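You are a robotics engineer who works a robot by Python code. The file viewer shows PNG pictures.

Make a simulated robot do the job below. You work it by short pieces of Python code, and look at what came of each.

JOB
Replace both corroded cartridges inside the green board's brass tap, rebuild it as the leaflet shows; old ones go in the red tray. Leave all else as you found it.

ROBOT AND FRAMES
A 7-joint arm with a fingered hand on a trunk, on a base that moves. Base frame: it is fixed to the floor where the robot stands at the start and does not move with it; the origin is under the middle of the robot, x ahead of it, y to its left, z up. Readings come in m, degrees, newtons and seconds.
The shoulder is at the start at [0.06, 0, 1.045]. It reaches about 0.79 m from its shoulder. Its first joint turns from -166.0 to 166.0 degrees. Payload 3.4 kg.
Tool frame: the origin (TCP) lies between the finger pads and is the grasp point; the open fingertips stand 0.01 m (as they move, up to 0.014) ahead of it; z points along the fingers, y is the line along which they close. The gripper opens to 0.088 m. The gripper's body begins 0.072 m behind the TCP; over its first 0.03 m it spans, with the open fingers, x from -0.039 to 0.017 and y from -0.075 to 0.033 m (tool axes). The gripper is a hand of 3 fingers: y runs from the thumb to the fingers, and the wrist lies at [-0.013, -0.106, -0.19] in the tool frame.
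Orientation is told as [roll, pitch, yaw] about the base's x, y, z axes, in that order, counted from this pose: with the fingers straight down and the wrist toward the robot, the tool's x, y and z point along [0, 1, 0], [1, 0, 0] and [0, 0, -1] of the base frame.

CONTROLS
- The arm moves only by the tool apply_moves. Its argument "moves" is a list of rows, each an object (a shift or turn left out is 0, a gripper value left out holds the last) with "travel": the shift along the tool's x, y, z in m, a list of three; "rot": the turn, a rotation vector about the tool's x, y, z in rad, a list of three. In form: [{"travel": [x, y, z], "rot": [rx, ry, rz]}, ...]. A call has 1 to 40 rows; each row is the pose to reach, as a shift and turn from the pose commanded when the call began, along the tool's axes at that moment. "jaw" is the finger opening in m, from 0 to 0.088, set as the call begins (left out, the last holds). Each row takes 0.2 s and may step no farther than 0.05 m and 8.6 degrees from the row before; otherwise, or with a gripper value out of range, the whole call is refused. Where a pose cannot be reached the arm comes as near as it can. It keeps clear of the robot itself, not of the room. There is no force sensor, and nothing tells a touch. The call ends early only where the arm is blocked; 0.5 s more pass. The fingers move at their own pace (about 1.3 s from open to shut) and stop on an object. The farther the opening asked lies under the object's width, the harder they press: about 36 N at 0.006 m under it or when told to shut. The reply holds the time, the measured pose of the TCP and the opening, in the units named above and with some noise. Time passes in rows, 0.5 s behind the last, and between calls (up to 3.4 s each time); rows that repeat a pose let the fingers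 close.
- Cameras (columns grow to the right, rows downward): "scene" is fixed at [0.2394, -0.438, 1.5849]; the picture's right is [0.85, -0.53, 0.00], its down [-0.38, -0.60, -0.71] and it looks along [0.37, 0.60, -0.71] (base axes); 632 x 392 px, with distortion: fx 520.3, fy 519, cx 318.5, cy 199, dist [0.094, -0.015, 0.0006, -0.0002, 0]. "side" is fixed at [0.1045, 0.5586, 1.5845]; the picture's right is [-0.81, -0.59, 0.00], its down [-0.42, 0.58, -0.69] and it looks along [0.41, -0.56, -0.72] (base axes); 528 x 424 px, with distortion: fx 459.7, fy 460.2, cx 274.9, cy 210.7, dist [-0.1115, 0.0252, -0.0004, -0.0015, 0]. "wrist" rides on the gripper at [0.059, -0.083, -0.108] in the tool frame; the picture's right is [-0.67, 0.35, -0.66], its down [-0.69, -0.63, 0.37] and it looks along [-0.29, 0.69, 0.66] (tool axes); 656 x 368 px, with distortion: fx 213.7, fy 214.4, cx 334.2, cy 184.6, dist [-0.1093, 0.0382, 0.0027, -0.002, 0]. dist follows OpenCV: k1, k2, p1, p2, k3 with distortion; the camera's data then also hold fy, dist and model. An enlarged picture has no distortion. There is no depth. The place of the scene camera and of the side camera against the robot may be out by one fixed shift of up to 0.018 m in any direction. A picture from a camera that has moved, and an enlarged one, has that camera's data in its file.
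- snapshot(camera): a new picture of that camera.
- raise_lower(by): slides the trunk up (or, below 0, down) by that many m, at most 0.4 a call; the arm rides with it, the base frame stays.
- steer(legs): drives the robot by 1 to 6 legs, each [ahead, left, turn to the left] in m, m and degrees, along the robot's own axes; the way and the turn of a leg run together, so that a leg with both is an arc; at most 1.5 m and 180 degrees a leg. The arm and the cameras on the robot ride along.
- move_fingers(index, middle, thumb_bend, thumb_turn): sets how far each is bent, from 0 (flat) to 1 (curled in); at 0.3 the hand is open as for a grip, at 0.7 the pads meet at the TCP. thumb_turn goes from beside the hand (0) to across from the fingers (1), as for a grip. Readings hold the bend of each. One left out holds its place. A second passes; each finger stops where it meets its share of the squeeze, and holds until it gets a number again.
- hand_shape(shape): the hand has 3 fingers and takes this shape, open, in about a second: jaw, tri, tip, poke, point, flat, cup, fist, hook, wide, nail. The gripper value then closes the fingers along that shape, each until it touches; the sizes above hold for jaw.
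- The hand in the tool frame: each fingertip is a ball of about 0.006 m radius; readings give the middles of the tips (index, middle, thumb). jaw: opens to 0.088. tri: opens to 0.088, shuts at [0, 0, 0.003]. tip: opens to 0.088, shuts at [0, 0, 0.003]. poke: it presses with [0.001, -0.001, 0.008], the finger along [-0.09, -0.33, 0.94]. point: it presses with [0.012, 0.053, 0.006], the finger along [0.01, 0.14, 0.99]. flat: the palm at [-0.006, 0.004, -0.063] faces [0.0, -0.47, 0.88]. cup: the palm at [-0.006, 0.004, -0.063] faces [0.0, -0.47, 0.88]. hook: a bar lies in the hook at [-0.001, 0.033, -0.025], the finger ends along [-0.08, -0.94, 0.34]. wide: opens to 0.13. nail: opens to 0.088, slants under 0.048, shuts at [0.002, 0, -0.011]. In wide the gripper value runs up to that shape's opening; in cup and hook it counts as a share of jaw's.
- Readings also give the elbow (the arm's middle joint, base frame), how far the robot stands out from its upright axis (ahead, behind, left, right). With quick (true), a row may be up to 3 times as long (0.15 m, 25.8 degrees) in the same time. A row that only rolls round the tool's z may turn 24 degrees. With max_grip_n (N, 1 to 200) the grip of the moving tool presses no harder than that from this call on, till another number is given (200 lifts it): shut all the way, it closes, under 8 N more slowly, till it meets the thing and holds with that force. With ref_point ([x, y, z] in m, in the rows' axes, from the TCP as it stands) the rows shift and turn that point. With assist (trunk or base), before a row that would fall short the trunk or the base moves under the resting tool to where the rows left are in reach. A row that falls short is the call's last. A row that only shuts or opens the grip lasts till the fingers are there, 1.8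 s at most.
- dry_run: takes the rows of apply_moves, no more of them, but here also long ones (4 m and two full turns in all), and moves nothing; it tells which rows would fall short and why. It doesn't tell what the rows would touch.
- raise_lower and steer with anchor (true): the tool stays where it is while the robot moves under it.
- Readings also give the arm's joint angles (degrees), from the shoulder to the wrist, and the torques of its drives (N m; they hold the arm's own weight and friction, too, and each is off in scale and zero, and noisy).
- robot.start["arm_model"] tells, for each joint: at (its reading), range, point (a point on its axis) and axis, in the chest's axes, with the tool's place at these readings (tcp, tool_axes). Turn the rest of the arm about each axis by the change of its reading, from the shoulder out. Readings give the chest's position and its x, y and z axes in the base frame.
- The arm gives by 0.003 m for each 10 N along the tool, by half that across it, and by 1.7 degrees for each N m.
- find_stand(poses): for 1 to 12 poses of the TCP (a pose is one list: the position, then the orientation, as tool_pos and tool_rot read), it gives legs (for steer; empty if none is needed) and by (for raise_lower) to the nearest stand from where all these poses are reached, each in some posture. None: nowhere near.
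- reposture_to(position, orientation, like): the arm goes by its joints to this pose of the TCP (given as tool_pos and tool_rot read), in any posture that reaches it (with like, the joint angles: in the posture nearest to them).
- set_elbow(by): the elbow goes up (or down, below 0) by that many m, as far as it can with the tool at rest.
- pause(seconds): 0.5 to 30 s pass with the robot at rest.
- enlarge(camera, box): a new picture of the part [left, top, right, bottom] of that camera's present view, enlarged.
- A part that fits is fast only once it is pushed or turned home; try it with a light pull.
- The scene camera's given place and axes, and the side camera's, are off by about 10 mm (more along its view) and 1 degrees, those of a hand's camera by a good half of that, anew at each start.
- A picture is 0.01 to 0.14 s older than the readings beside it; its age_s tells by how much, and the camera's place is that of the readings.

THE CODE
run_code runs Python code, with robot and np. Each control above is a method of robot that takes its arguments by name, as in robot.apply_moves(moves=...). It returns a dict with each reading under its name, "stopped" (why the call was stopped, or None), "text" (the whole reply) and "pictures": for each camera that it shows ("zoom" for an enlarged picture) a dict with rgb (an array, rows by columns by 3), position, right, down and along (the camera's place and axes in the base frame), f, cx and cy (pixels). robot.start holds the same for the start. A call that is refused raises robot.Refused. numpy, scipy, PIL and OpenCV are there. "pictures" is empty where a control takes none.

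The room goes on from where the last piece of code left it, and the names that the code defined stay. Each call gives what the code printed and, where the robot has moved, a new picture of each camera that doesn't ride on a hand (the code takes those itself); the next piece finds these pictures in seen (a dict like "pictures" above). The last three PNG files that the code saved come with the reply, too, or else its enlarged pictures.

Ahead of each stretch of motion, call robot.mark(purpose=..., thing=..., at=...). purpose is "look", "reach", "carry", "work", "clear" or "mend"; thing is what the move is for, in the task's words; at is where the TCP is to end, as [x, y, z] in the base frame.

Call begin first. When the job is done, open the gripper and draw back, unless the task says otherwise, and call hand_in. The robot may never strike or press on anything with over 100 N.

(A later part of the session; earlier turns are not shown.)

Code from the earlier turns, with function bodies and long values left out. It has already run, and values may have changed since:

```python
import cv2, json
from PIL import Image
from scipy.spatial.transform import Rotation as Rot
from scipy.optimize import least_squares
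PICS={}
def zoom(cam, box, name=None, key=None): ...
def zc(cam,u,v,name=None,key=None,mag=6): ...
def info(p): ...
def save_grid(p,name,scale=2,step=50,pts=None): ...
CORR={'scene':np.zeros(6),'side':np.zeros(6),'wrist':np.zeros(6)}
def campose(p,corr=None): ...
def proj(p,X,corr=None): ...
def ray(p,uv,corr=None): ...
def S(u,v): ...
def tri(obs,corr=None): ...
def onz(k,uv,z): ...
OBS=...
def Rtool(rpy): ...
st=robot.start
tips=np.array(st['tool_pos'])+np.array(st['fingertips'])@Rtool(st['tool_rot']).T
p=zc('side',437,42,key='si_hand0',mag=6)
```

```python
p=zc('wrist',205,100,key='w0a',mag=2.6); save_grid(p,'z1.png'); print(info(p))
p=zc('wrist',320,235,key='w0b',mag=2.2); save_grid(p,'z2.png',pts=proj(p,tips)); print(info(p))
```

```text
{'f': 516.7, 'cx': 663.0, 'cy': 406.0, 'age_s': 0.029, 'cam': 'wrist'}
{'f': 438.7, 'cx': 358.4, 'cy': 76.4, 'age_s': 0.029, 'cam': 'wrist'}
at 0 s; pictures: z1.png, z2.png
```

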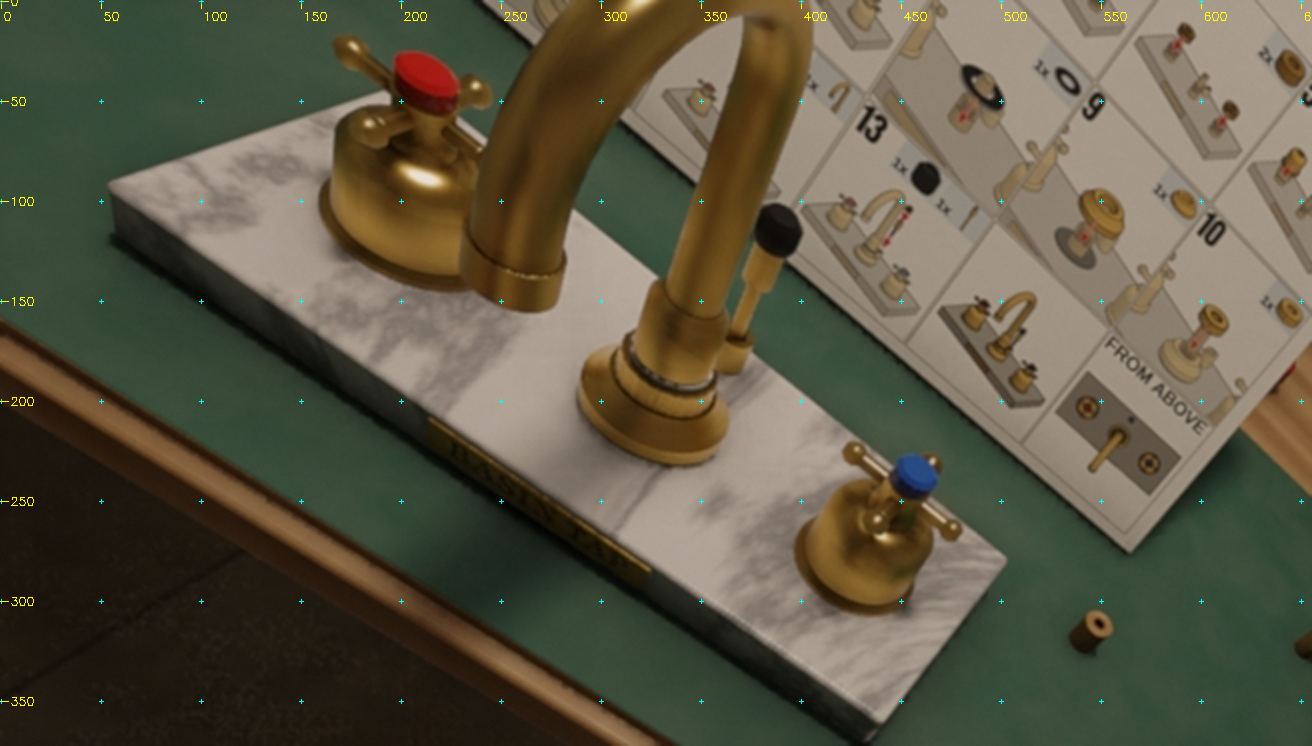

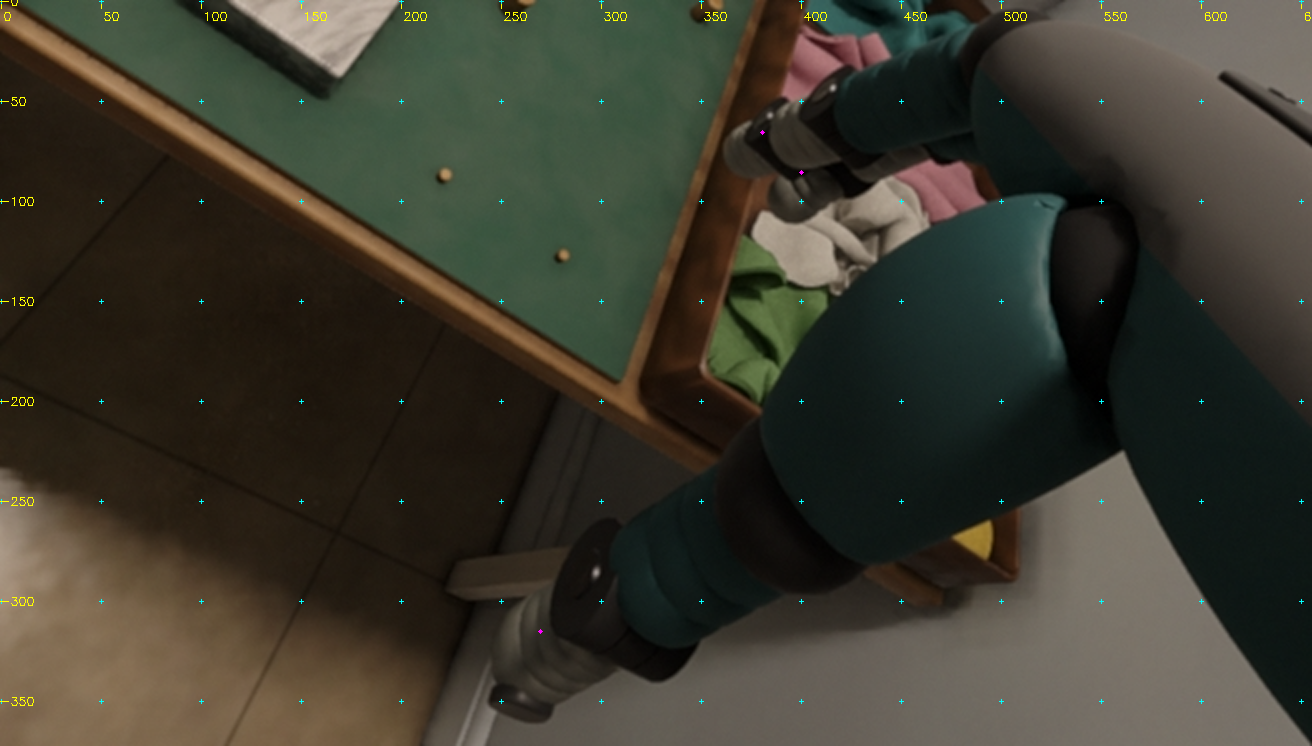

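```python
OBS['rcap']=[('si_red0',S(502,226)),('w0a',S(426,73))]
OBS['bcap'].append(('w0a',S(915,470)))
OBS['b+y'].append(('w0a',S(855,453))); OBS['b-y'].append(('w0a',S(951,529))); OBS['b-x'].append(('w0a',S(877,522)))
OBS['r+y']=[('si_red0',S(429,397)),('w0a',S(347,50))]
OBS['r-x']=[('si_red0',S(638,350)),('w0a',S(372,130))]
OBS['r+x'].append(('w0a',S(476,93)))
OBS['slab-x+y']=[('sc_red0',S(114,543)),('w0a',S(108,186))]
OBS['slab+x-y'].append(('w0a',S(1006,560))); OBS['slab-x-y'].append(('w0a',S(879,722)))
OBS['tube'].append(('w0a',S(1098,623))); OBS['peg1'].append(('w0b',S(445,174)))
OBS['peg2']=[('si_peg0',S(898,457)),('w0b',S(563,255))]
KNOWN=[] # (pic, uv, X, sigma_m)
for X,a,b,c in zip(tips,[(972,198),(1046,293),(207,661)],[(175,535),(214,505),(767,693)],[(751,152),(795,194),(535,659)]):
    KNOWN+= [('sc_hand0',S(*a),X,0.001),('si_hand0',S(*b),X,0.001),('w0b',S(*c),X,0.001)]
LEVELS=[['b+y','b+x','b-x','b-y','r+x','r-y','r+y','r-x'],['bcap','rcap'],['slab+x-y','slab-x-y','slab-x+y'],['cartA','cartB'],['ring1','ring2'],['peg1','peg2']]
def BA(verbose=True):
    global PT
    names=list(OBS); X0=np.array([tri(OBS[n])[0] for n in names])
    cams=['scene','side','wrist']
    def un(x): return {c:x[6*i:6*i+6] for i,c in enumerate(cams)}, x[18:].reshape(-1,3)
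    def res(x,parts=False):
        corr,P=un(x); r=[];lab=[]
        for n,X in zip(names,P):
            for k,uv in OBS[n]:
                p=PICS[k]; s=0.8 if p['cam']!='wrist' else 1.5
                r+=list((proj(p,X,corr)-uv)/s); lab+=[(n,k)]*2
        for k,uv,X,s in KNOWN:
            p=PICS[k]; d=np.linalg.norm(X-p['position'])
            r+=list((proj(p,X,corr)-uv)*d/p['f']/s); lab+=[('known',k)]*2
        for L in LEVELS:
            z=np.array([P[names.index(n),2] for n in L]); r+=list((z-z.mean())/0.0004); lab+=[('lev',n) for n in L]
        for c in cams:
            s=(0.012,0.015) if c!='wrist' else (0.005,0.009)
            r+=list(corr[c][:3]/s[0])+list(corr[c][3:]/s[1]); lab+=[('prior',c)]*6
        return (np.array(r),lab) if parts else np.array(r)
    x0=np.r_[np.concatenate([CORR[c] for c in cams]),X0.ravel()]
    sol=least_squares(res,x0,x_scale=0.001,loss='soft_l1',f_scale=2)
    corr,P=un(sol.x); CORR.update({c:v.copy() for c,v in corr.items()}); PT=dict(zip(names,P))
    cov=np.linalg.inv(sol.jac.T@sol.jac); sd=np.sqrt(np.diag(cov))[18:].reshape(-1,3)
    if verbose:
        for c in cams: print(c,corr[c][:3],np.degrees(corr[c][3:]))
        for n,X,s in zip(names,P,sd): print(n,X,s)
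        r,lab=res(sol.x,True); print('rms',np.sqrt((r**2).mean()))
        for a,l in zip(r,lab):
            if abs(a)>2: print(l,round(a,1))
BA()
```

```text
scene [-0.0083  0.0008 -0.0012] [-1.9461 -0.5117  0.346 ]
side [-0.0067  0.0067 -0.0006] [-0.3445 -0.505  -0.1281]
wrist [ 0.0023 -0.0048 -0.0033] [-0.0925 -0.1311  0.3907]
bcap [ 0.5923 -0.0651  0.9373] [0.0023 0.0019 0.0022]
b+y [ 0.5889 -0.0412  0.92  ] [0.0024 0.002  0.0024]
b+x [ 0.6172 -0.0616  0.9197] [0.0025 0.002  0.0024]
b-x [ 0.5684 -0.0691  0.9199] [0.0022 0.0019 0.0023]
b-y [ 0.5961 -0.0896  0.9199] [0.0023 0.0019 0.0024]
r+x [0.5873 0.1387 0.9198] [0.0029 0.003  0.0024]
r-y [0.5662 0.111  0.9199] [0.0027 0.0028 0.0024]
slab+x-y [ 0.6686 -0.1066  0.8565] [0.003  0.0022 0.0029]
slab-x-y [ 0.5371 -0.1271  0.8561] [0.002  0.0017 0.0028]
cartA [0.4318 0.3712 0.8848] [0.0034 0.0045 0.0029]
cartB [0.5965 0.3009 0.8846] [0.0037 0.004  0.0029]
ring1 [0.4645 0.321  0.8415] [0.0033 0.0041 0.0032]
ring2 [0.5415 0.3325 0.8414] [0.0036 0.0042 0.0033]
disc1 [0.5327 0.3915 0.842 ] [0.0039 0.0046 0.0034]
tube [ 0.6884 -0.1654  0.8511] [0.0031 0.0022 0.0031]
peg1 [ 0.5482 -0.2064  0.8371] [0.0021 0.0017 0.0031]
rcap [0.5627 0.1349 0.9371] [0.0028 0.0029 0.0023]
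r+y [0.5588 0.1597 0.9201] [0.0029 0.0031 0.0024]
r-x [0.5386 0.1313 0.9197] [0.0027 0.0029 0.0024]
slab-x+y [0.492  0.1775 0.8563] [0.0027 0.0033 0.0029]
peg2 [ 0.5612 -0.2948  0.8371] [0.0024 0.0022 0.0031]
rms 0.4763282887995386
('prior', 'scene') -2.3
at 0 s; pictures: none, as the robot has not moved
```

```python
for c in ('scene','side','wrist'):
    p=robot.start['pictures'][c]; p['cam']=c; PICS[c+'0']=p
print('leaf TL',tri([('scene0',(399,12)),('side0',(37,127))]))
print('leaf TR',tri([('scene0',(608,114)),('side0',(176,34))]))
print('leaf BR',tri([('scene0',(502,270)),('side0',(235,139))]))
print('leaf BL',onz('side0',(131,247),0.83), 'back L',onz('side0',(68,216),0.83),'back R',onz('scene0',(565,216),0.83))
print('spout top',tri([('scene0',(338,151)),('side0',(262,122))]))
print('spout tip',tri([('scene0',(297,214)),('side0',(294,167))]))
print('knob',tri([('scene0',(372,191)),('side0',(225,166))]))
def circ(c,r,z,n=60):
    a=np.linspace(0,2*np.pi,n,endpoint=False); return np.c_[c[0]+r*np.cos(a),c[1]+r*np.sin(a),np.full(n,z)]
def overlay(p,name,circles,scale=2,crop=None):
    im=cv2.resize(p['rgb'],None,fx=scale,fy=scale,interpolation=cv2.INTER_CUBIC)
    for C in circles:
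        for q in proj(p,C):
            if np.all(np.abs(q)<1e4): cv2.circle(im,(int(round((q[0]+.5)*scale*8)),int(round((q[1]+.5)*scale*8))),8,(255,0,255),-1,cv2.LINE_AA,3)
    if crop: im=im[crop[1]:crop[3],crop[0]:crop[2]]
    if name: Image.fromarray(im).save(name)
    return im
B=np.mean([PT[k] for k in('b+x','b-x','b+y','b-y')],0); Rr=np.mean([PT[k] for k in('r+x','r-x','r+y','r-y')],0); print(B,Rr)
def stack(c): return [circ(c,r,z,40) for r,z in [(0.009,0.9355),(0.009,0.928),(0.0095,0.911),(0.027,0.8585),(0.0235,0.8585)]]
overlay(PICS['sc_blue0'],'z1.png',stack(B))
overlay(PICS['si_red0'],'z2.png',stack(Rr))
p=zc('scene',585,180,key='sc_tray0'); save_grid(p,'z3.png')
```

```text
leaf TL (array([0.8547, 0.2866, 1.0958]), np.float64(0.0010974786049684038))
leaf TR (array([ 0.9125, -0.1271,  1.0951]), np.float64(0.0011788854267347508))
leaf BR (array([ 0.7712, -0.1484,  0.833 ]), np.float64(0.002103221067246317))
leaf BL [0.7141 0.2621 0.83  ] back L [0.9013 0.2886 0.83  ] back R [ 0.9642 -0.1183  0.83  ]
spout top (array([0.5416, 0.0253, 1.0864]), np.float64(0.0038245926128586244))
spout tip (array([0.4692, 0.0183, 1.0059]), np.float64(0.0005259918739277237))
knob (array([0.6277, 0.0424, 0.9448]), np.float64(0.0001962754890293162))
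[ 0.5927 -0.0654  0.9199] [0.5628 0.1352 0.9199]
at 0 s; pictures: z1.png, z2.png, z3.png
```

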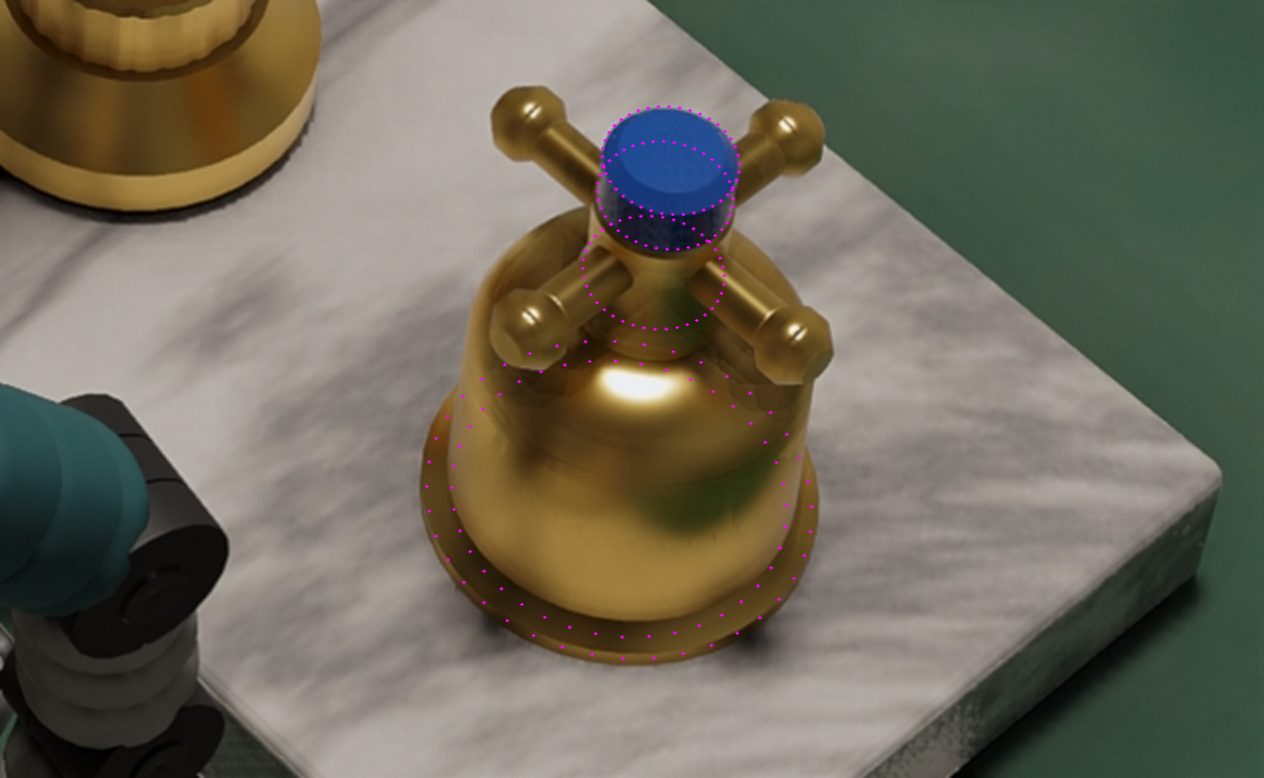

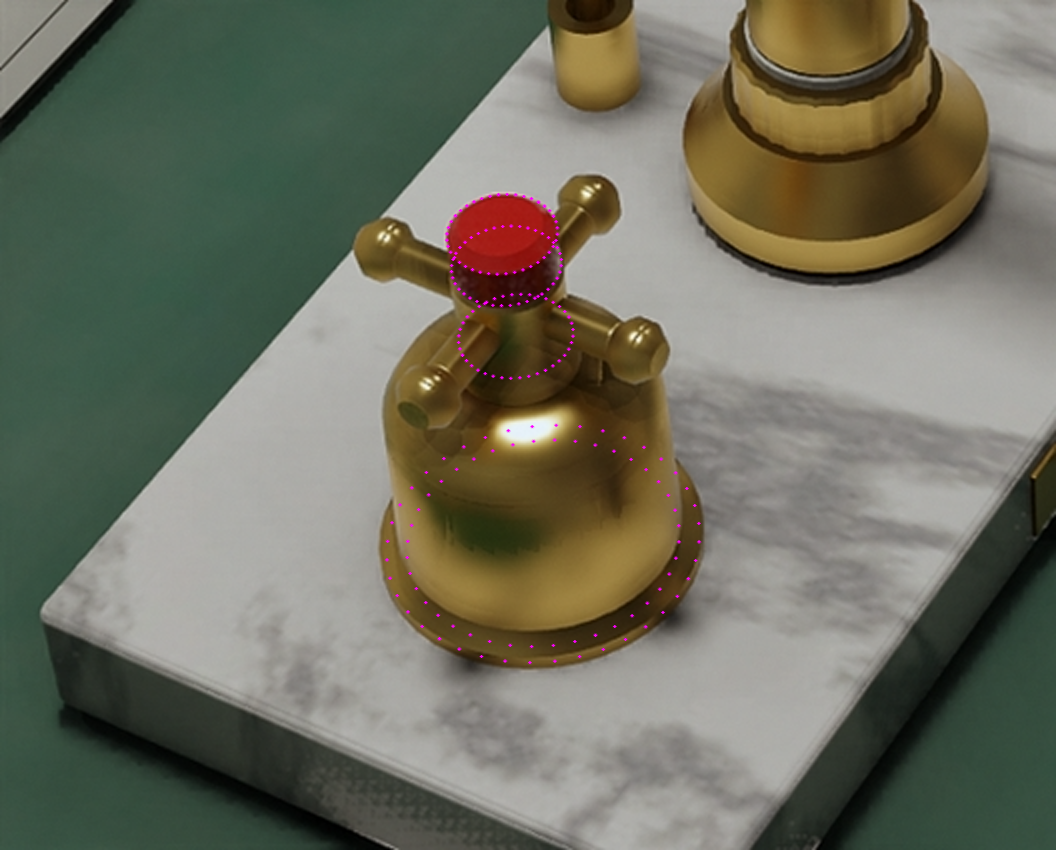

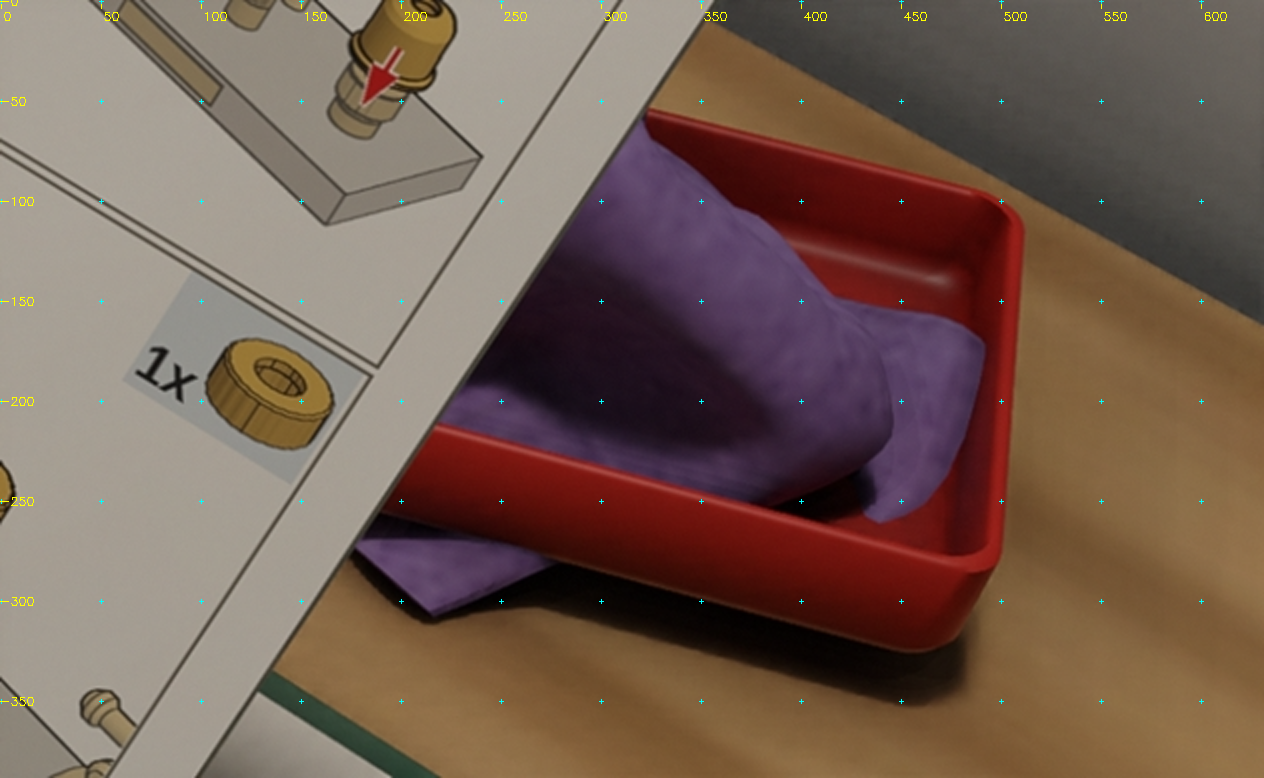

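```python
for z in (0.827,0.835): print('bottom near corner',onz('sc_tray0',S(925,652),z), onz('sc_tray0',S(385,514),z))
for z in (0.85,0.86,0.87): print(z,'rim',onz('sc_tray0',S(995,570),z),onz('sc_tray0',S(1025,205),z),onz('sc_tray0',S(436,426),z),onz('sc_tray0',S(648,110),z))
print('table back edge',onz('sc_tray0',S(705,22),0.827),onz('sc_tray0',S(1262,322),0.827))
print('cloth side',onz('side0',(48,195),0.85))
print('front edge',onz('side0',(365,135),0.827),onz('side0',(195,400),0.827))
print('mat',[onz('side0',q,0.83) for q in [(358,128),(190,388),(2,272)]])
print('brown tray',[onz('side0',q,0.87) for q in [(398,57),(362,113),(230,20),(188,62)]])
print('black tray',[onz('scene0',q,0.86) for q in [(104,73),(215,33),(290,85),(175,140)]])
p=zoom('scene',[0,0,632,392],'z1.png')
p=zc('wrist',325,110,key='w0c',mag=4); save_grid(p,'z2.png')
p=zc('scene',395,125,mag=6); save_grid(p,'z3.png')
```

```text
bottom near corner [ 1.057  -0.1316  0.827 ] [ 1.0077 -0.0632  0.827 ]
bottom near corner [ 1.0483 -0.1348  0.835 ] [ 0.9995 -0.0671  0.835 ]
0.85 rim [ 1.0562 -0.1351  0.85  ] [ 1.1319 -0.0825  0.85  ] [ 1.0069 -0.0652  0.85  ] [ 1.0978 -0.0325  0.85  ]
0.86 rim [ 1.045  -0.1392  0.86  ] [ 1.1196 -0.0873  0.86  ] [ 0.9963 -0.0703  0.86  ] [ 1.086 -0.038  0.86 ]
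0.87 rim [ 1.0338 -0.1432  0.87  ] [ 1.1074 -0.0921  0.87  ] [ 0.9858 -0.0753  0.87  ] [ 1.0742 -0.0435  0.87  ]
table back edge [ 1.1523 -0.0098  0.827 ] [ 1.1694 -0.112   0.827 ]
cloth side [0.9759 0.2837 0.85  ]
front edge [ 0.5029 -0.3734  0.827 ] [0.384 0.419 0.827]
mat [array([ 0.5318, -0.3859,  0.83  ]), array([0.4035, 0.4095, 0.83  ]), array([0.8838, 0.4718, 0.83  ])]
brown tray [array([ 0.5911, -0.7487,  0.87  ]), array([ 0.5334, -0.4011,  0.87  ]), array([ 1.2021, -0.6402,  0.87  ]), array([ 1.1086, -0.3276,  0.87  ])]
black tray [array([0.365 , 0.7766, 0.86  ]), array([0.6702, 0.8094, 0.86  ]), array([0.7216, 0.496 , 0.86  ]), array([0.4159, 0.4523, 0.86  ])]
at 0 s; pictures: z1.png, z2.png, z3.png
```

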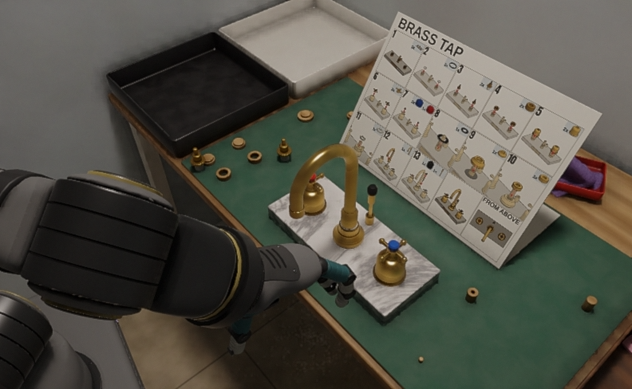

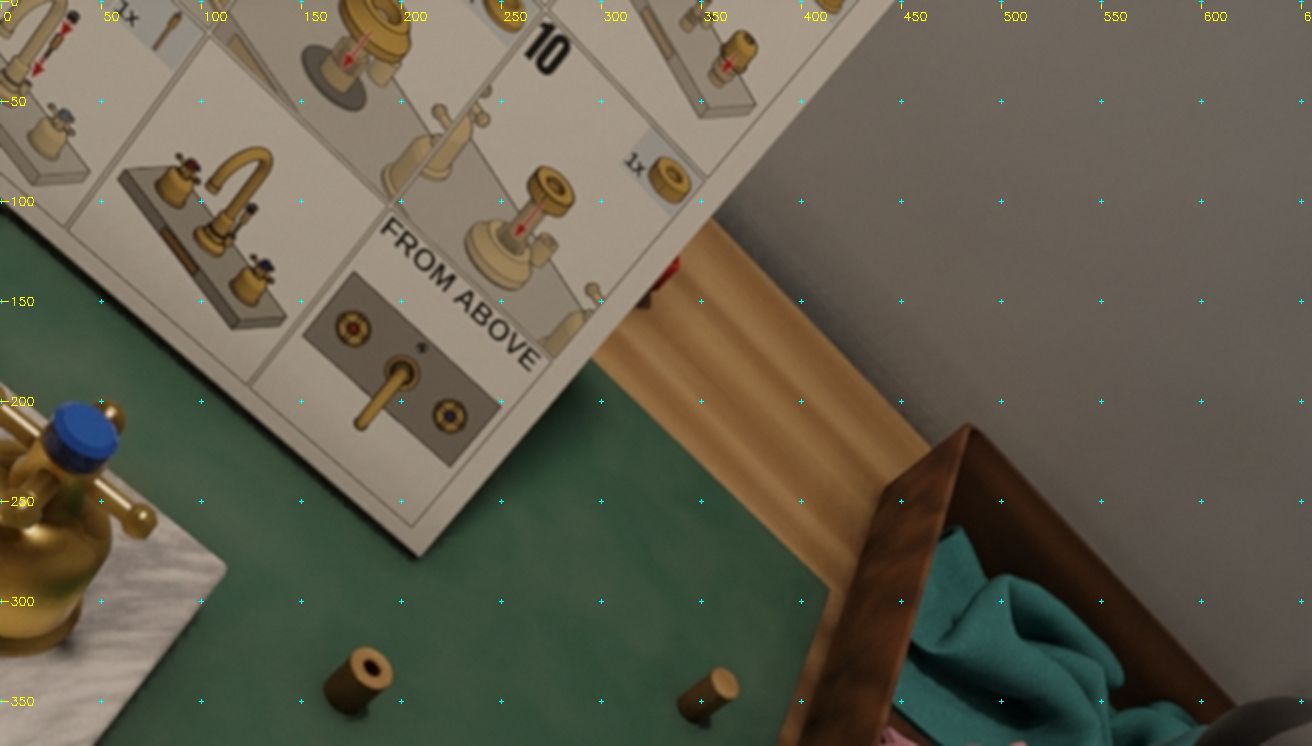

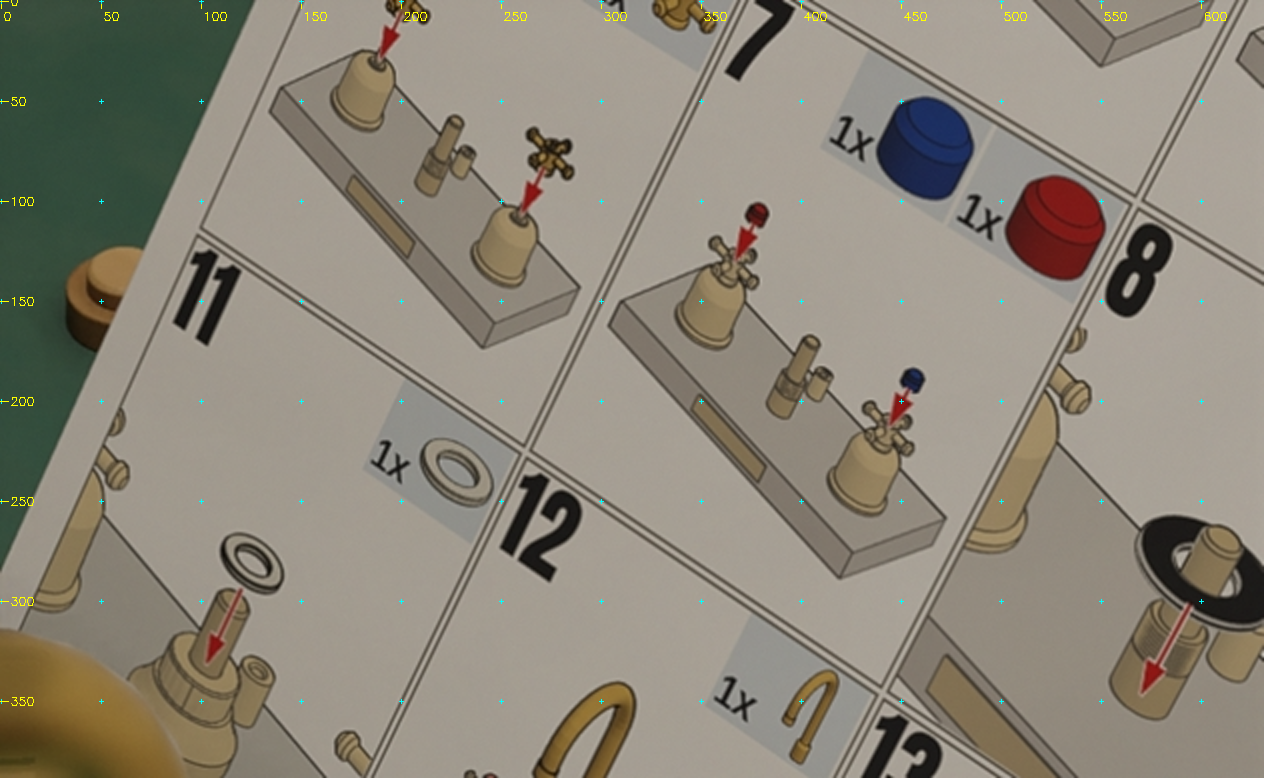

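```python
p=zc('side',420,320,key='si_body',mag=2); save_grid(p,'z1.png')
p=zc('scene',110,290,key='sc_body',mag=2); save_grid(p,'z2.png')
p=zoom('wrist',[0,0,656,368],key='w_full'); save_grid(p,'z3.png')
```

```text
at 0 s; pictures: z1.png, z2.png, z3.png
```

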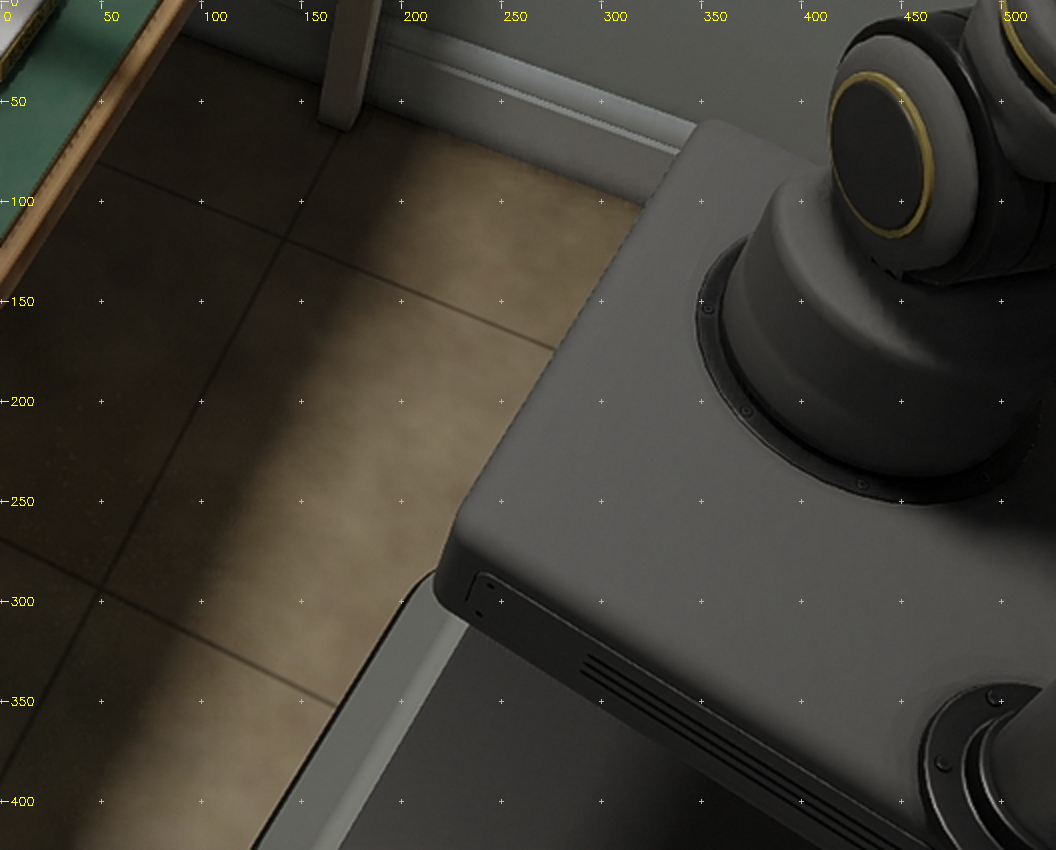

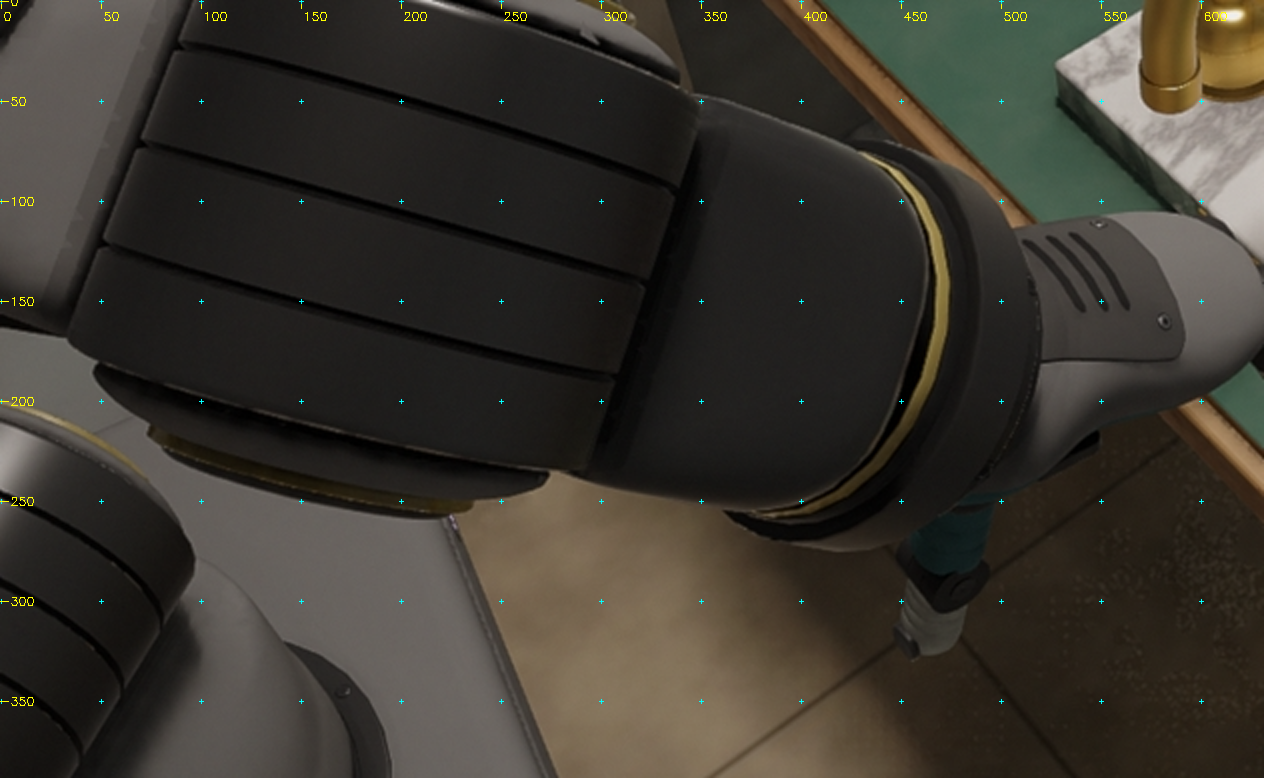

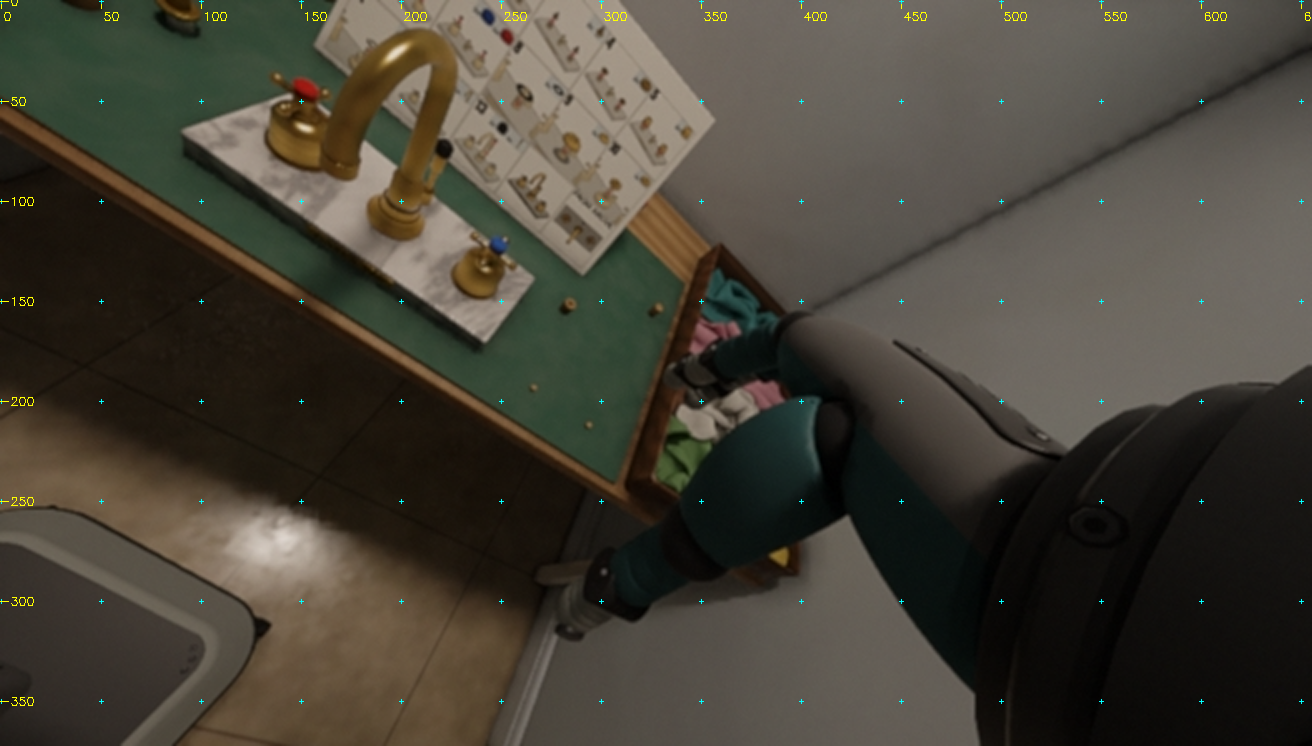

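```python
for z in (0.80,0.85,0.89): print(z,'plat',onz('si_body',S(452,520),z),onz('si_body',S(705,113),z), 'scene edge',onz('sc_body',S(452,520),z),onz('sc_body',S(555,775),z),'armbase',onz('si_body',S(697,310),z))
print('leg foot',onz('si_body',S(335,128),0),'wall foot',onz('si_body',S(640,205),0))
for z in (0.2,0.3,0.4): print('base',onz('w_full',S(50,507),z),onz('w_full',S(255,620),z),onz('si_body',S(425,575),z),onz('si_body',S(255,848),z))
print(tri([('si_body',S(697,310)),('sc_body',S(285,642))]))
AM=robot.start['arm_model']
AX=np.array(AM['axis']); AX/=np.linalg.norm(AX,axis=1)[:,None]; AP=np.array(AM['point']); Q0=np.array(AM['at']); QR=np.array(AM['range'])
def fk(q):
    R=np.eye(3); t=np.zeros(3); pts=[]
    for i in range(7):
        pts.append(R@AP[i]+t)
        Ri=Rot.from_rotvec(AX[i]*np.radians(q[i]-Q0[i])).as_matrix()
        t=t+R@(AP[i]-Ri@AP[i]); R=R@Ri
    return R@np.array(AM['tcp'])+t, R@np.array(AM['tool_axes']).T, np.array(pts)
print(fk(np.zeros(7)))
for pose in ([1.07,-0.09,0.90,0,0,45],[1.07,-0.09,0.90,0,-35,30],[0.5927,-0.0654,0.92,0,0,53],[0.5628,0.1352,0.92,0,0,-37]):
    r=robot.find_stand(poses=[pose]); print(pose,r['text'])
```

```text
0.8 plat [0.1826 0.1377 0.8   ] [ 0.1812 -0.1778  0.8   ] scene edge [0.1731 0.1326 0.8   ] [0.1733 0.0016 0.8   ] armbase [ 0.1332 -0.0459  0.8   ]
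0.85 plat [0.1777 0.1652 0.85  ] [ 0.1765 -0.1301  0.85  ] scene edge [0.1768 0.0964 0.85  ] [ 0.177  -0.0262  0.85  ] armbase [ 0.1315 -0.0067  0.85  ]
0.89 plat [0.1738 0.1872 0.89  ] [ 0.1726 -0.092   0.89  ] scene edge [0.1798 0.0675 0.89  ] [ 0.1799 -0.0484  0.89  ] armbase [0.1301 0.0247 0.89  ]
leg foot [ 0.5979 -0.6642 -0.    ] wall foot [ 0.2653 -0.7694 -0.    ]
base [0.2324 0.1621 0.2   ] [ 0.2292 -0.169   0.2   ] [ 0.2362 -0.1347  0.2   ] [0.238  0.1318 0.2   ]
base [0.234  0.1327 0.3   ] [ 0.231  -0.1681  0.3   ] [ 0.2268 -0.0839  0.3   ] [0.2285 0.1634 0.3   ]
base [0.2355 0.1034 0.4   ] [ 0.2329 -0.1672  0.4   ] [ 0.2175 -0.0331  0.4   ] [0.219  0.1949 0.4   ]
(array([0.1233, 0.0384, 0.9089]), np.float64(0.0062824656525181785))
(array([0.091 , 0.0122, 0.7866]), array([[-0.0001, -0.7982,  0.6024],
       [ 1.    , -0.0002, -0.0001],
       [ 0.0002,  0.6024,  0.7982]]), array([[ 0.0606, -0.0003, -0.1532],
       [ 0.0607, -0.0003,  0.0003],
       [ 0.0607, -0.0003,  0.0784],
       [ 0.0952, -0.0004,  0.2607],
       [ 0.0609, -0.0004,  0.36  ],
       [ 0.0611, -0.0005,  0.5713],
       [ 0.0612, -0.0004,  0.6413]]))
[1.07, -0.09, 0.9, 0, 0, 45] legs: [[0.525, -0.3, 0.0], [0.0, 0.0, 15.0]]
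by: -0.2
[1.07, -0.09, 0.9, 0, -35, 30] legs: [[0.45, -0.075, 0.0]]
by: -0.2
[0.5927, -0.0654, 0.92, 0, 0, 53] legs: [[0.075, 0.0, 0.0]]
by: 0.0
[0.5628, 0.1352, 0.92, 0, 0, -37] legs: []
by: 0.0
at 0 s; pictures: scene, side
```

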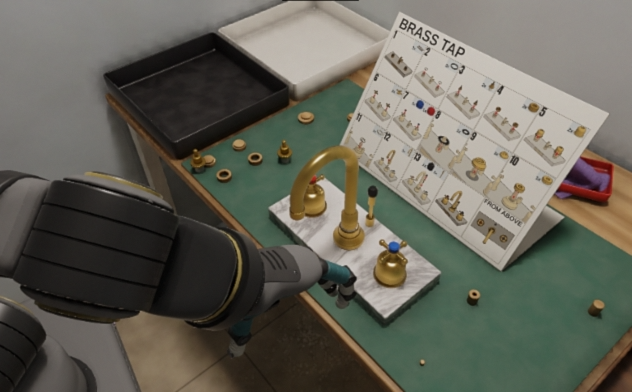

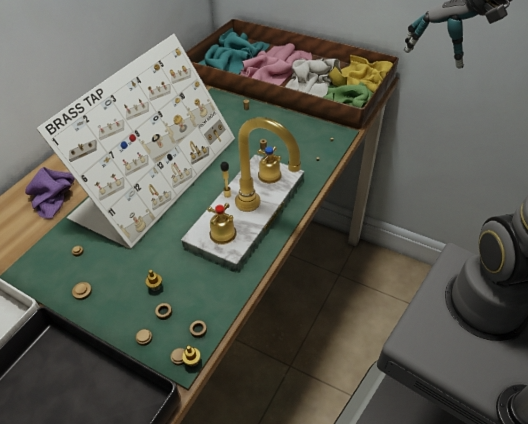

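```python
r=robot.snapshot(camera='side'); print(r.keys(), r['text'])
TH=np.arctan2(B[0]-Rr[0],Rr[1]-B[1]); print('tap yaw',np.degrees(TH))
U=np.array([np.cos(TH),np.sin(TH),0]); V=np.array([-np.sin(TH),np.cos(TH),0]); Z=np.array([0,0,1.])
C0=(B+Rr)/2; C0[2]=0
def uvz(u,v,z): return C0+u*U+v*V+z*Z
def touv(X): return np.array([(X-C0)@U,(X-C0)@V,X[2]])
def Ry(yaw,pitch=0,roll=0): return Rtool([roll,pitch,yaw])
def rpy(R): return Rot.from_matrix(R@Rtool([0,0,0]).T).as_euler('xyz',degrees=True)
# obstacle spheres of the spout
sp=[uvz(0,0,z) for z in np.arange(0.86,1.035,0.005)]+[uvz(-0.055+0.055*np.cos(a),0,1.033+0.055*np.sin(a)) for a in np.linspace(0,np.pi,36)]+[uvz(-0.11,0,z) for z in np.arange(1.003,1.035,0.005)]
SPOUT=np.array(sp)
im=overlay(PICS['side0'],None,[SPOUT],scale=3,crop=(500,300,1000,850)); im2=overlay(PICS['scene0'],None,[SPOUT],scale=3,crop=(780,380,1280,930))
Image.fromarray(np.hstack([im,im2])).save('z1.png')
p=zc('side',470,40,mag=4); save_grid(p,'z2.png',pts=proj(p,np.array([PICS['wrist0']['position']])))
```

```text
dict_keys(['stopped', 'text', 'taken', 'pictures']) taken
tap yaw 8.481843626628056
at 0 s; pictures: z1.png, z2.png
```

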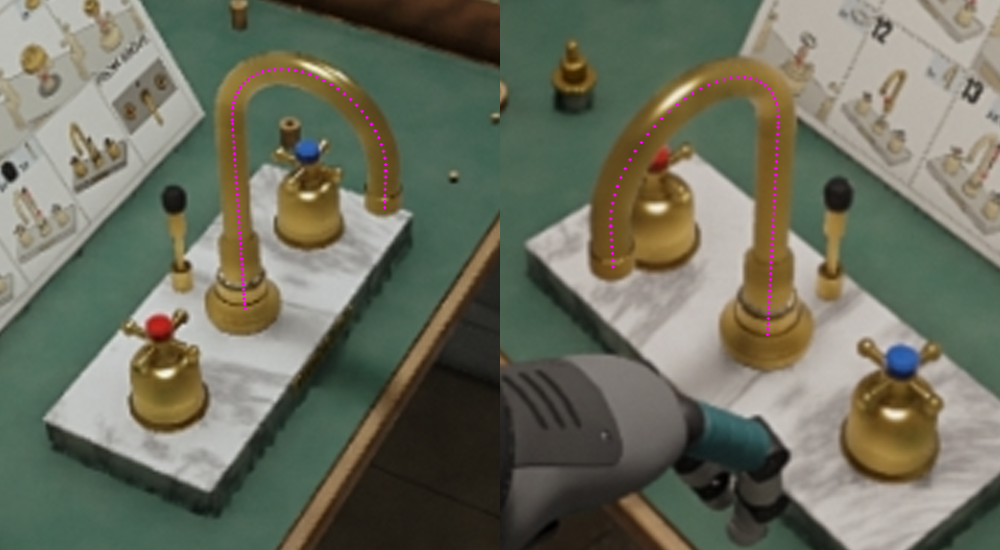

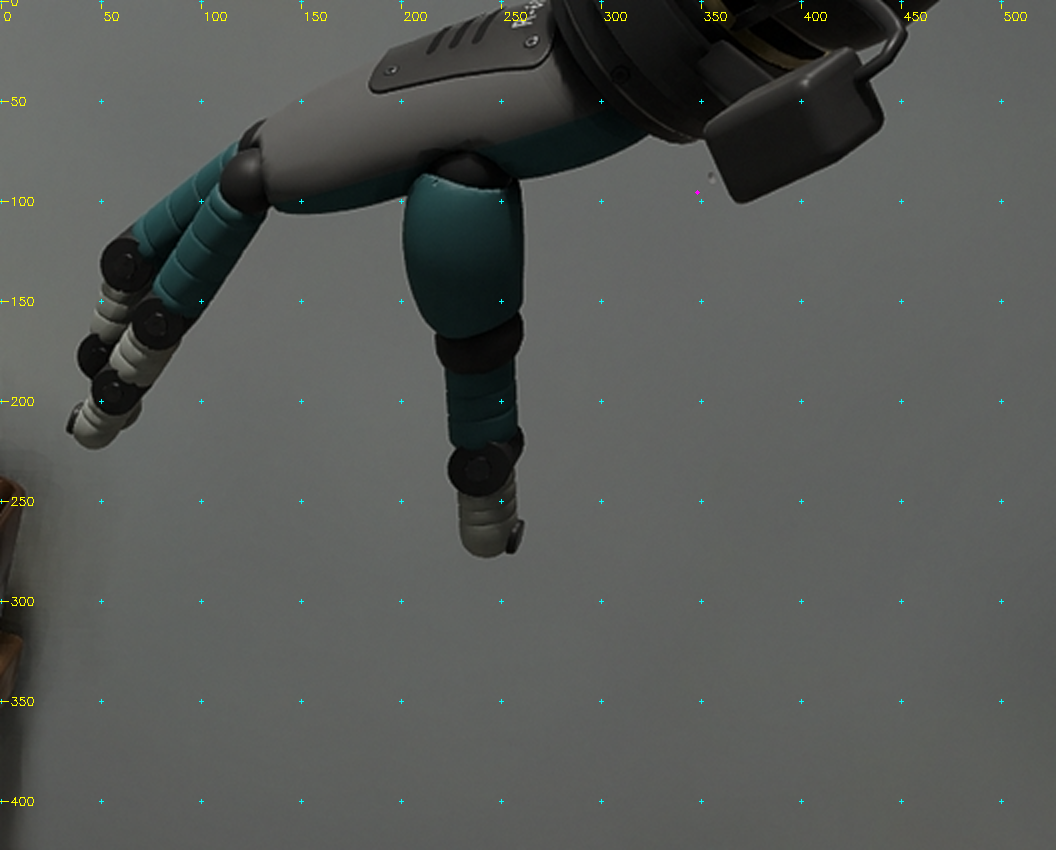

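```python
from scipy.spatial.transform import Slerp
from scipy.interpolate import PchipInterpolator
LAST=robot.start; CMD=[np.array([0.33,-0.22,1.18]),Ry(0)]; LOG=[]
def meas(r=None):
    r=r or LAST; return np.array(r['tool_pos']),Rtool(r['tool_rot'])
def tipsw(r=None):
    r=r or LAST; p,R=meas(r); return p+np.array(r['fingertips'])@R.T
def show(r):
    p,R=meas(r)
    print('t',r['time_s'],'stop',r['stopped'],'pos',p,'rot',r['tool_rot'],'err mm',np.round((p-CMD[0])*1000,1),'w',r['grip_width'])
    print('  tips',r['fingertips'],'q',r['joint angles'],'tq',r['joint torques'],'elbow',r['elbow'])
def upd(r,sync=False,quiet=False):
    global LAST
    LAST=r; LOG.append({k:v for k,v in r.items() if k!='pictures'})
    if sync: CMD[0],CMD[1]=meas(r)
    if not quiet: show(r)
    return r
def path(wps,v=0.035,w=7.0,acc=0.012,v_end=0.004,v0=0.008,blend=0.03,start=None):
    """wps: list of (pos,R). corners are rounded; returns rows (pos,R)"""
    s0=start or CMD
    P=[np.array(s0[0],float)]+[np.array(a,float) for a,b in wps]; Rs=[s0[1]]+[b for a,b in wps]
    rv=[Rot.from_matrix(R@Rs[0].T).as_rotvec() for R in Rs]
    k=v/np.radians(w)
    X=[np.r_[p,k*r] for p,r in zip(P,rv)]
    X=[x for i,x in enumerate(X) if i==0 or np.linalg.norm(x-X[i-1])>1e-7]
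    if len(X)==1: return [(P[-1],Rs[-1])]
    D=[X[0]]
    for i in range(1,len(X)-1):
        a,b,c=X[i-1],X[i],X[i+1]; la,lc=np.linalg.norm(a-b),np.linalg.norm(c-b)
        p0=b+(a-b)/la*min(blend,la*.5); p2=b+(c-b)/lc*min(blend*1.5,lc*.5)
        if i==len(X)-2: p0=b+(a-b)/la*min(blend*1.5,la*.5); p2=b+(c-b)/lc*min(blend,lc*.5)
        for t in np.linspace(0,1,15): D.append((1-t)**2*p0+2*t*(1-t)*b+t*t*p2)
    D.append(X[-1]); D=np.array(D)
    ds=np.maximum(np.linalg.norm(np.diff(D[:,:3],axis=0),axis=1),np.linalg.norm(np.diff(D[:,3:],axis=0),axis=1))+1e-9
    s=np.r_[0,np.cumsum(ds)]; L=s[-1]
    ss=np.linspace(0,L,600); vv=np.minimum(v,np.minimum(np.sqrt(v0**2+2*acc*ss),np.sqrt(v_end**2+2*acc*0.6*(L-ss))))
    tt=np.r_[0,np.cumsum(np.diff(ss)/(0.5*(vv[1:]+vv[:-1])))]; n=max(1,int(np.ceil(tt[-1])))
    si=np.interp(np.linspace(0,tt[-1],n+1)[1:],tt,ss)
    Y=np.stack([np.interp(si,s,D[:,j]) for j in range(6)],1)
    return [(y[:3],Rot.from_rotvec(y[3:]/k).as_matrix()@Rs[0]) for y in Y]
def torows(rows,base=None):
    p0,R0=base or CMD
    return [{'travel':[float(x) for x in R0.T@(p-p0)],'rot':[float(x) for x in Rot.from_matrix(R0.T@R).as_rotvec()]} for p,R in rows]
HS=[((0,0,0.0),0.012),((0,0.035,-0.02),0.022),((0,-0.035,-0.02),0.02),((0,0.035,-0.05),0.022),((0,-0.035,-0.055),0.02),((-0.011,0.008,-0.087),0.028),((-0.011,-0.035,-0.10),0.033),((-0.013,-0.064,-0.134),0.047),((-0.013,-0.106,-0.19),0.06),((0.066,-0.098,-0.124),0.028)]
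HC=np.array([h[0] for h in HS]); HR=np.array([h[1] for h in HS])
def ik(p,R,q,chest,n=12):
    cp,cR=chest; pt=cR.T@(p-cp); Rt=cR.T@R; q=np.array(q,float)
    for _ in range(n):
        t,Rr_,pts=fk(q); e=np.r_[pt-t,0.3*Rot.from_matrix(Rt@Rr_.T).as_rotvec()]
        if np.linalg.norm(e)<2e-4: break
        Rc=np.eye(3); J=np.zeros((6,7))
        for i in range(7):
            a=Rc@AX[i]; J[:3,i]=np.cross(a,t-pts[i]); J[3:,i]=0.3*a
            Rc=Rc@Rot.from_rotvec(AX[i]*np.radians(q[i]-Q0[i])).as_matrix()
        q=np.clip(q+np.degrees(J.T@np.linalg.solve(J@J.T+1e-4*np.eye(6),e)),QR[:,0],QR[:,1])
    return q,np.linalg.norm(e),cp+fk(q)[2]@cR.T
def chest(r=None):
    r=r or LAST; return np.array(r['chest position']),np.array(r['chest axes']).T
LEAF=[]
TL,TR,BL,BR,KL,KR=[np.array(x) for x in ([0.8547,0.2866,1.096],[0.9125,-0.1271,1.096],[0.714,0.262,0.83],[0.7712,-0.1484,0.83],[0.9013,0.2886,0.83],[0.9642,-0.1183,0.83])]
for a in np.linspace(0,1,43):
    for b in np.linspace(0,1,31):
        T=TL+a*(TR-TL); LEAF+=[T+b*(BL+a*(BR-BL)-T),T+b*(KL+a*(KR-KL)-T)]
LEAF=np.array(LEAF); KNOB=np.array([[0.6277,0.0424,z] for z in np.arange(0.86,0.95,0.005)])
from scipy.spatial import cKDTree
OBST={'spout':(cKDTree(SPOUT),0.013),'leaf':(cKDTree(LEAF),0.002),'knob':(cKDTree(KNOB),0.01)}
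def check(rows,q=None,ch=None,verbose=True):
    q=np.array(LAST['joint angles']) if q is None else q; ch=ch or chest(); best={}; emax=0
    for i,(p,R) in enumerate(rows):
        q,e,pts=ik(p,R,q,ch); emax=max(emax,e)
        Cc=np.vstack([p+HC@R.T,[pts[5]+t*(pts[3]-pts[5]) for t in np.linspace(0,1,8)]]); rr=np.r_[HR,np.full(8,0.055)]
        for n,(tree,r0) in OBST.items():
            d=tree.query(Cc)[0]-rr-r0; j=d.argmin()
            if n not in best or d[j]<best[n][0]: best[n]=(round(float(d[j]),3),i,int(j))
    if verbose: print('rows',len(rows),'clear',best,'ikerr',round(emax,4),'q',np.round(q),'elbow',pts[3])
    return q,best,emax
def run(rows,jaw=None,grip=None,quiet=False,**kw):
    a=dict(moves=torows(rows),**kw)
    if jaw is not None: a['jaw']=float(jaw)
    if grip is not None: a['max_grip_n']=grip
    r=robot.apply_moves(**a); CMD[0],CMD[1]=np.array(rows[-1][0]),rows[-1][1]
    upd(r,quiet=quiet)
    if r['stopped']: print(r['text'])
    return r
def dry(rows):
    t=robot.dry_run(moves=torows(rows))['text']; print('dry:',t); return t
def mark(purpose,thing,at): robot.mark(purpose=purpose,thing=thing,at=[float(round(x,4)) for x in at])
YT=np.degrees(TH)
mark('reach','blue handle of the brass tap',[B[0],B[1],0.92])
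r=robot.steer(legs=[[0.14,0,0]]); upd(r,sync=True); print(r['text'])
T1=tipsw()
c=proj(PICS['scene0'],T1).mean(0); p=zc('scene',*c,key='sc_hand1',mag=4); save_grid(p,'z1.png',pts=proj(p,T1))
c=proj(PICS['side0'],T1).mean(0); p=zc('side',*c,key='si_hand1',mag=6); save_grid(p,'z2.png',pts=proj(p,T1))
p=zoom('wrist',[0,0,656,368],key='w1'); save_grid(p,'z3.png',pts=proj(p,np.array(list(PT.values()))))
```

```text
t 1.4 stop None pos [ 0.469  -0.2199  1.1801] rot [0.0, 0.0, 0.0] err mm [0. 0. 0.] w 0.0876
  tips [[0.0044, 0.0483, 0.0017], [-0.0087, 0.0502, 0.003], [0.0007, -0.0509, 0.0006]] q [43.8, -12.2, -9.0, 96.6, 28.1, 73.2, -55.9] tq [-0.03, -4.47, 0.14, -4.92, 0.42, -0.33, -0.01] elbow [0.1808, 0.0118, 1.303]
time_s: 1.4
tool_pos: [0.469, -0.2199, 1.1801]
tool_rot: [0.0, 0.0, 0.0]
grip_width: 0.0876
shape: jaw
bend: [0.3, 0.3, 0.3, 0.97]
fingertips: [[0.0044, 0.0483, 0.0017], [-0.0087, 0.0502, 0.003], [0.0007, -0.0509, 0.0006]]
joint angles: [43.8, -12.2, -9.0, 96.6, 28.1, 73.2, -55.9]
joint torques: [-0.03, -4.47, 0.14, -4.92, 0.42, -0.33, -0.01]
elbow: [0.1808, 0.0118, 1.303]
trunk travel left (down, up): [-0.518, 0.072]
robot x, y, heading: [0.1378, -0.0024, 0.1]
stands out: [0.393, 0.261, 0.241, 0.282]
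chest position: [0.137, 0.0011, 1.0442]
chest axes: [[1.0, 0.0018, 0.0015], [-0.0018, 1.0, -0.0003], [-0.0015, 0.0003, 1.0]]
at 1 s; pictures: scene, side, z1.png, z2.png, z3.png
```

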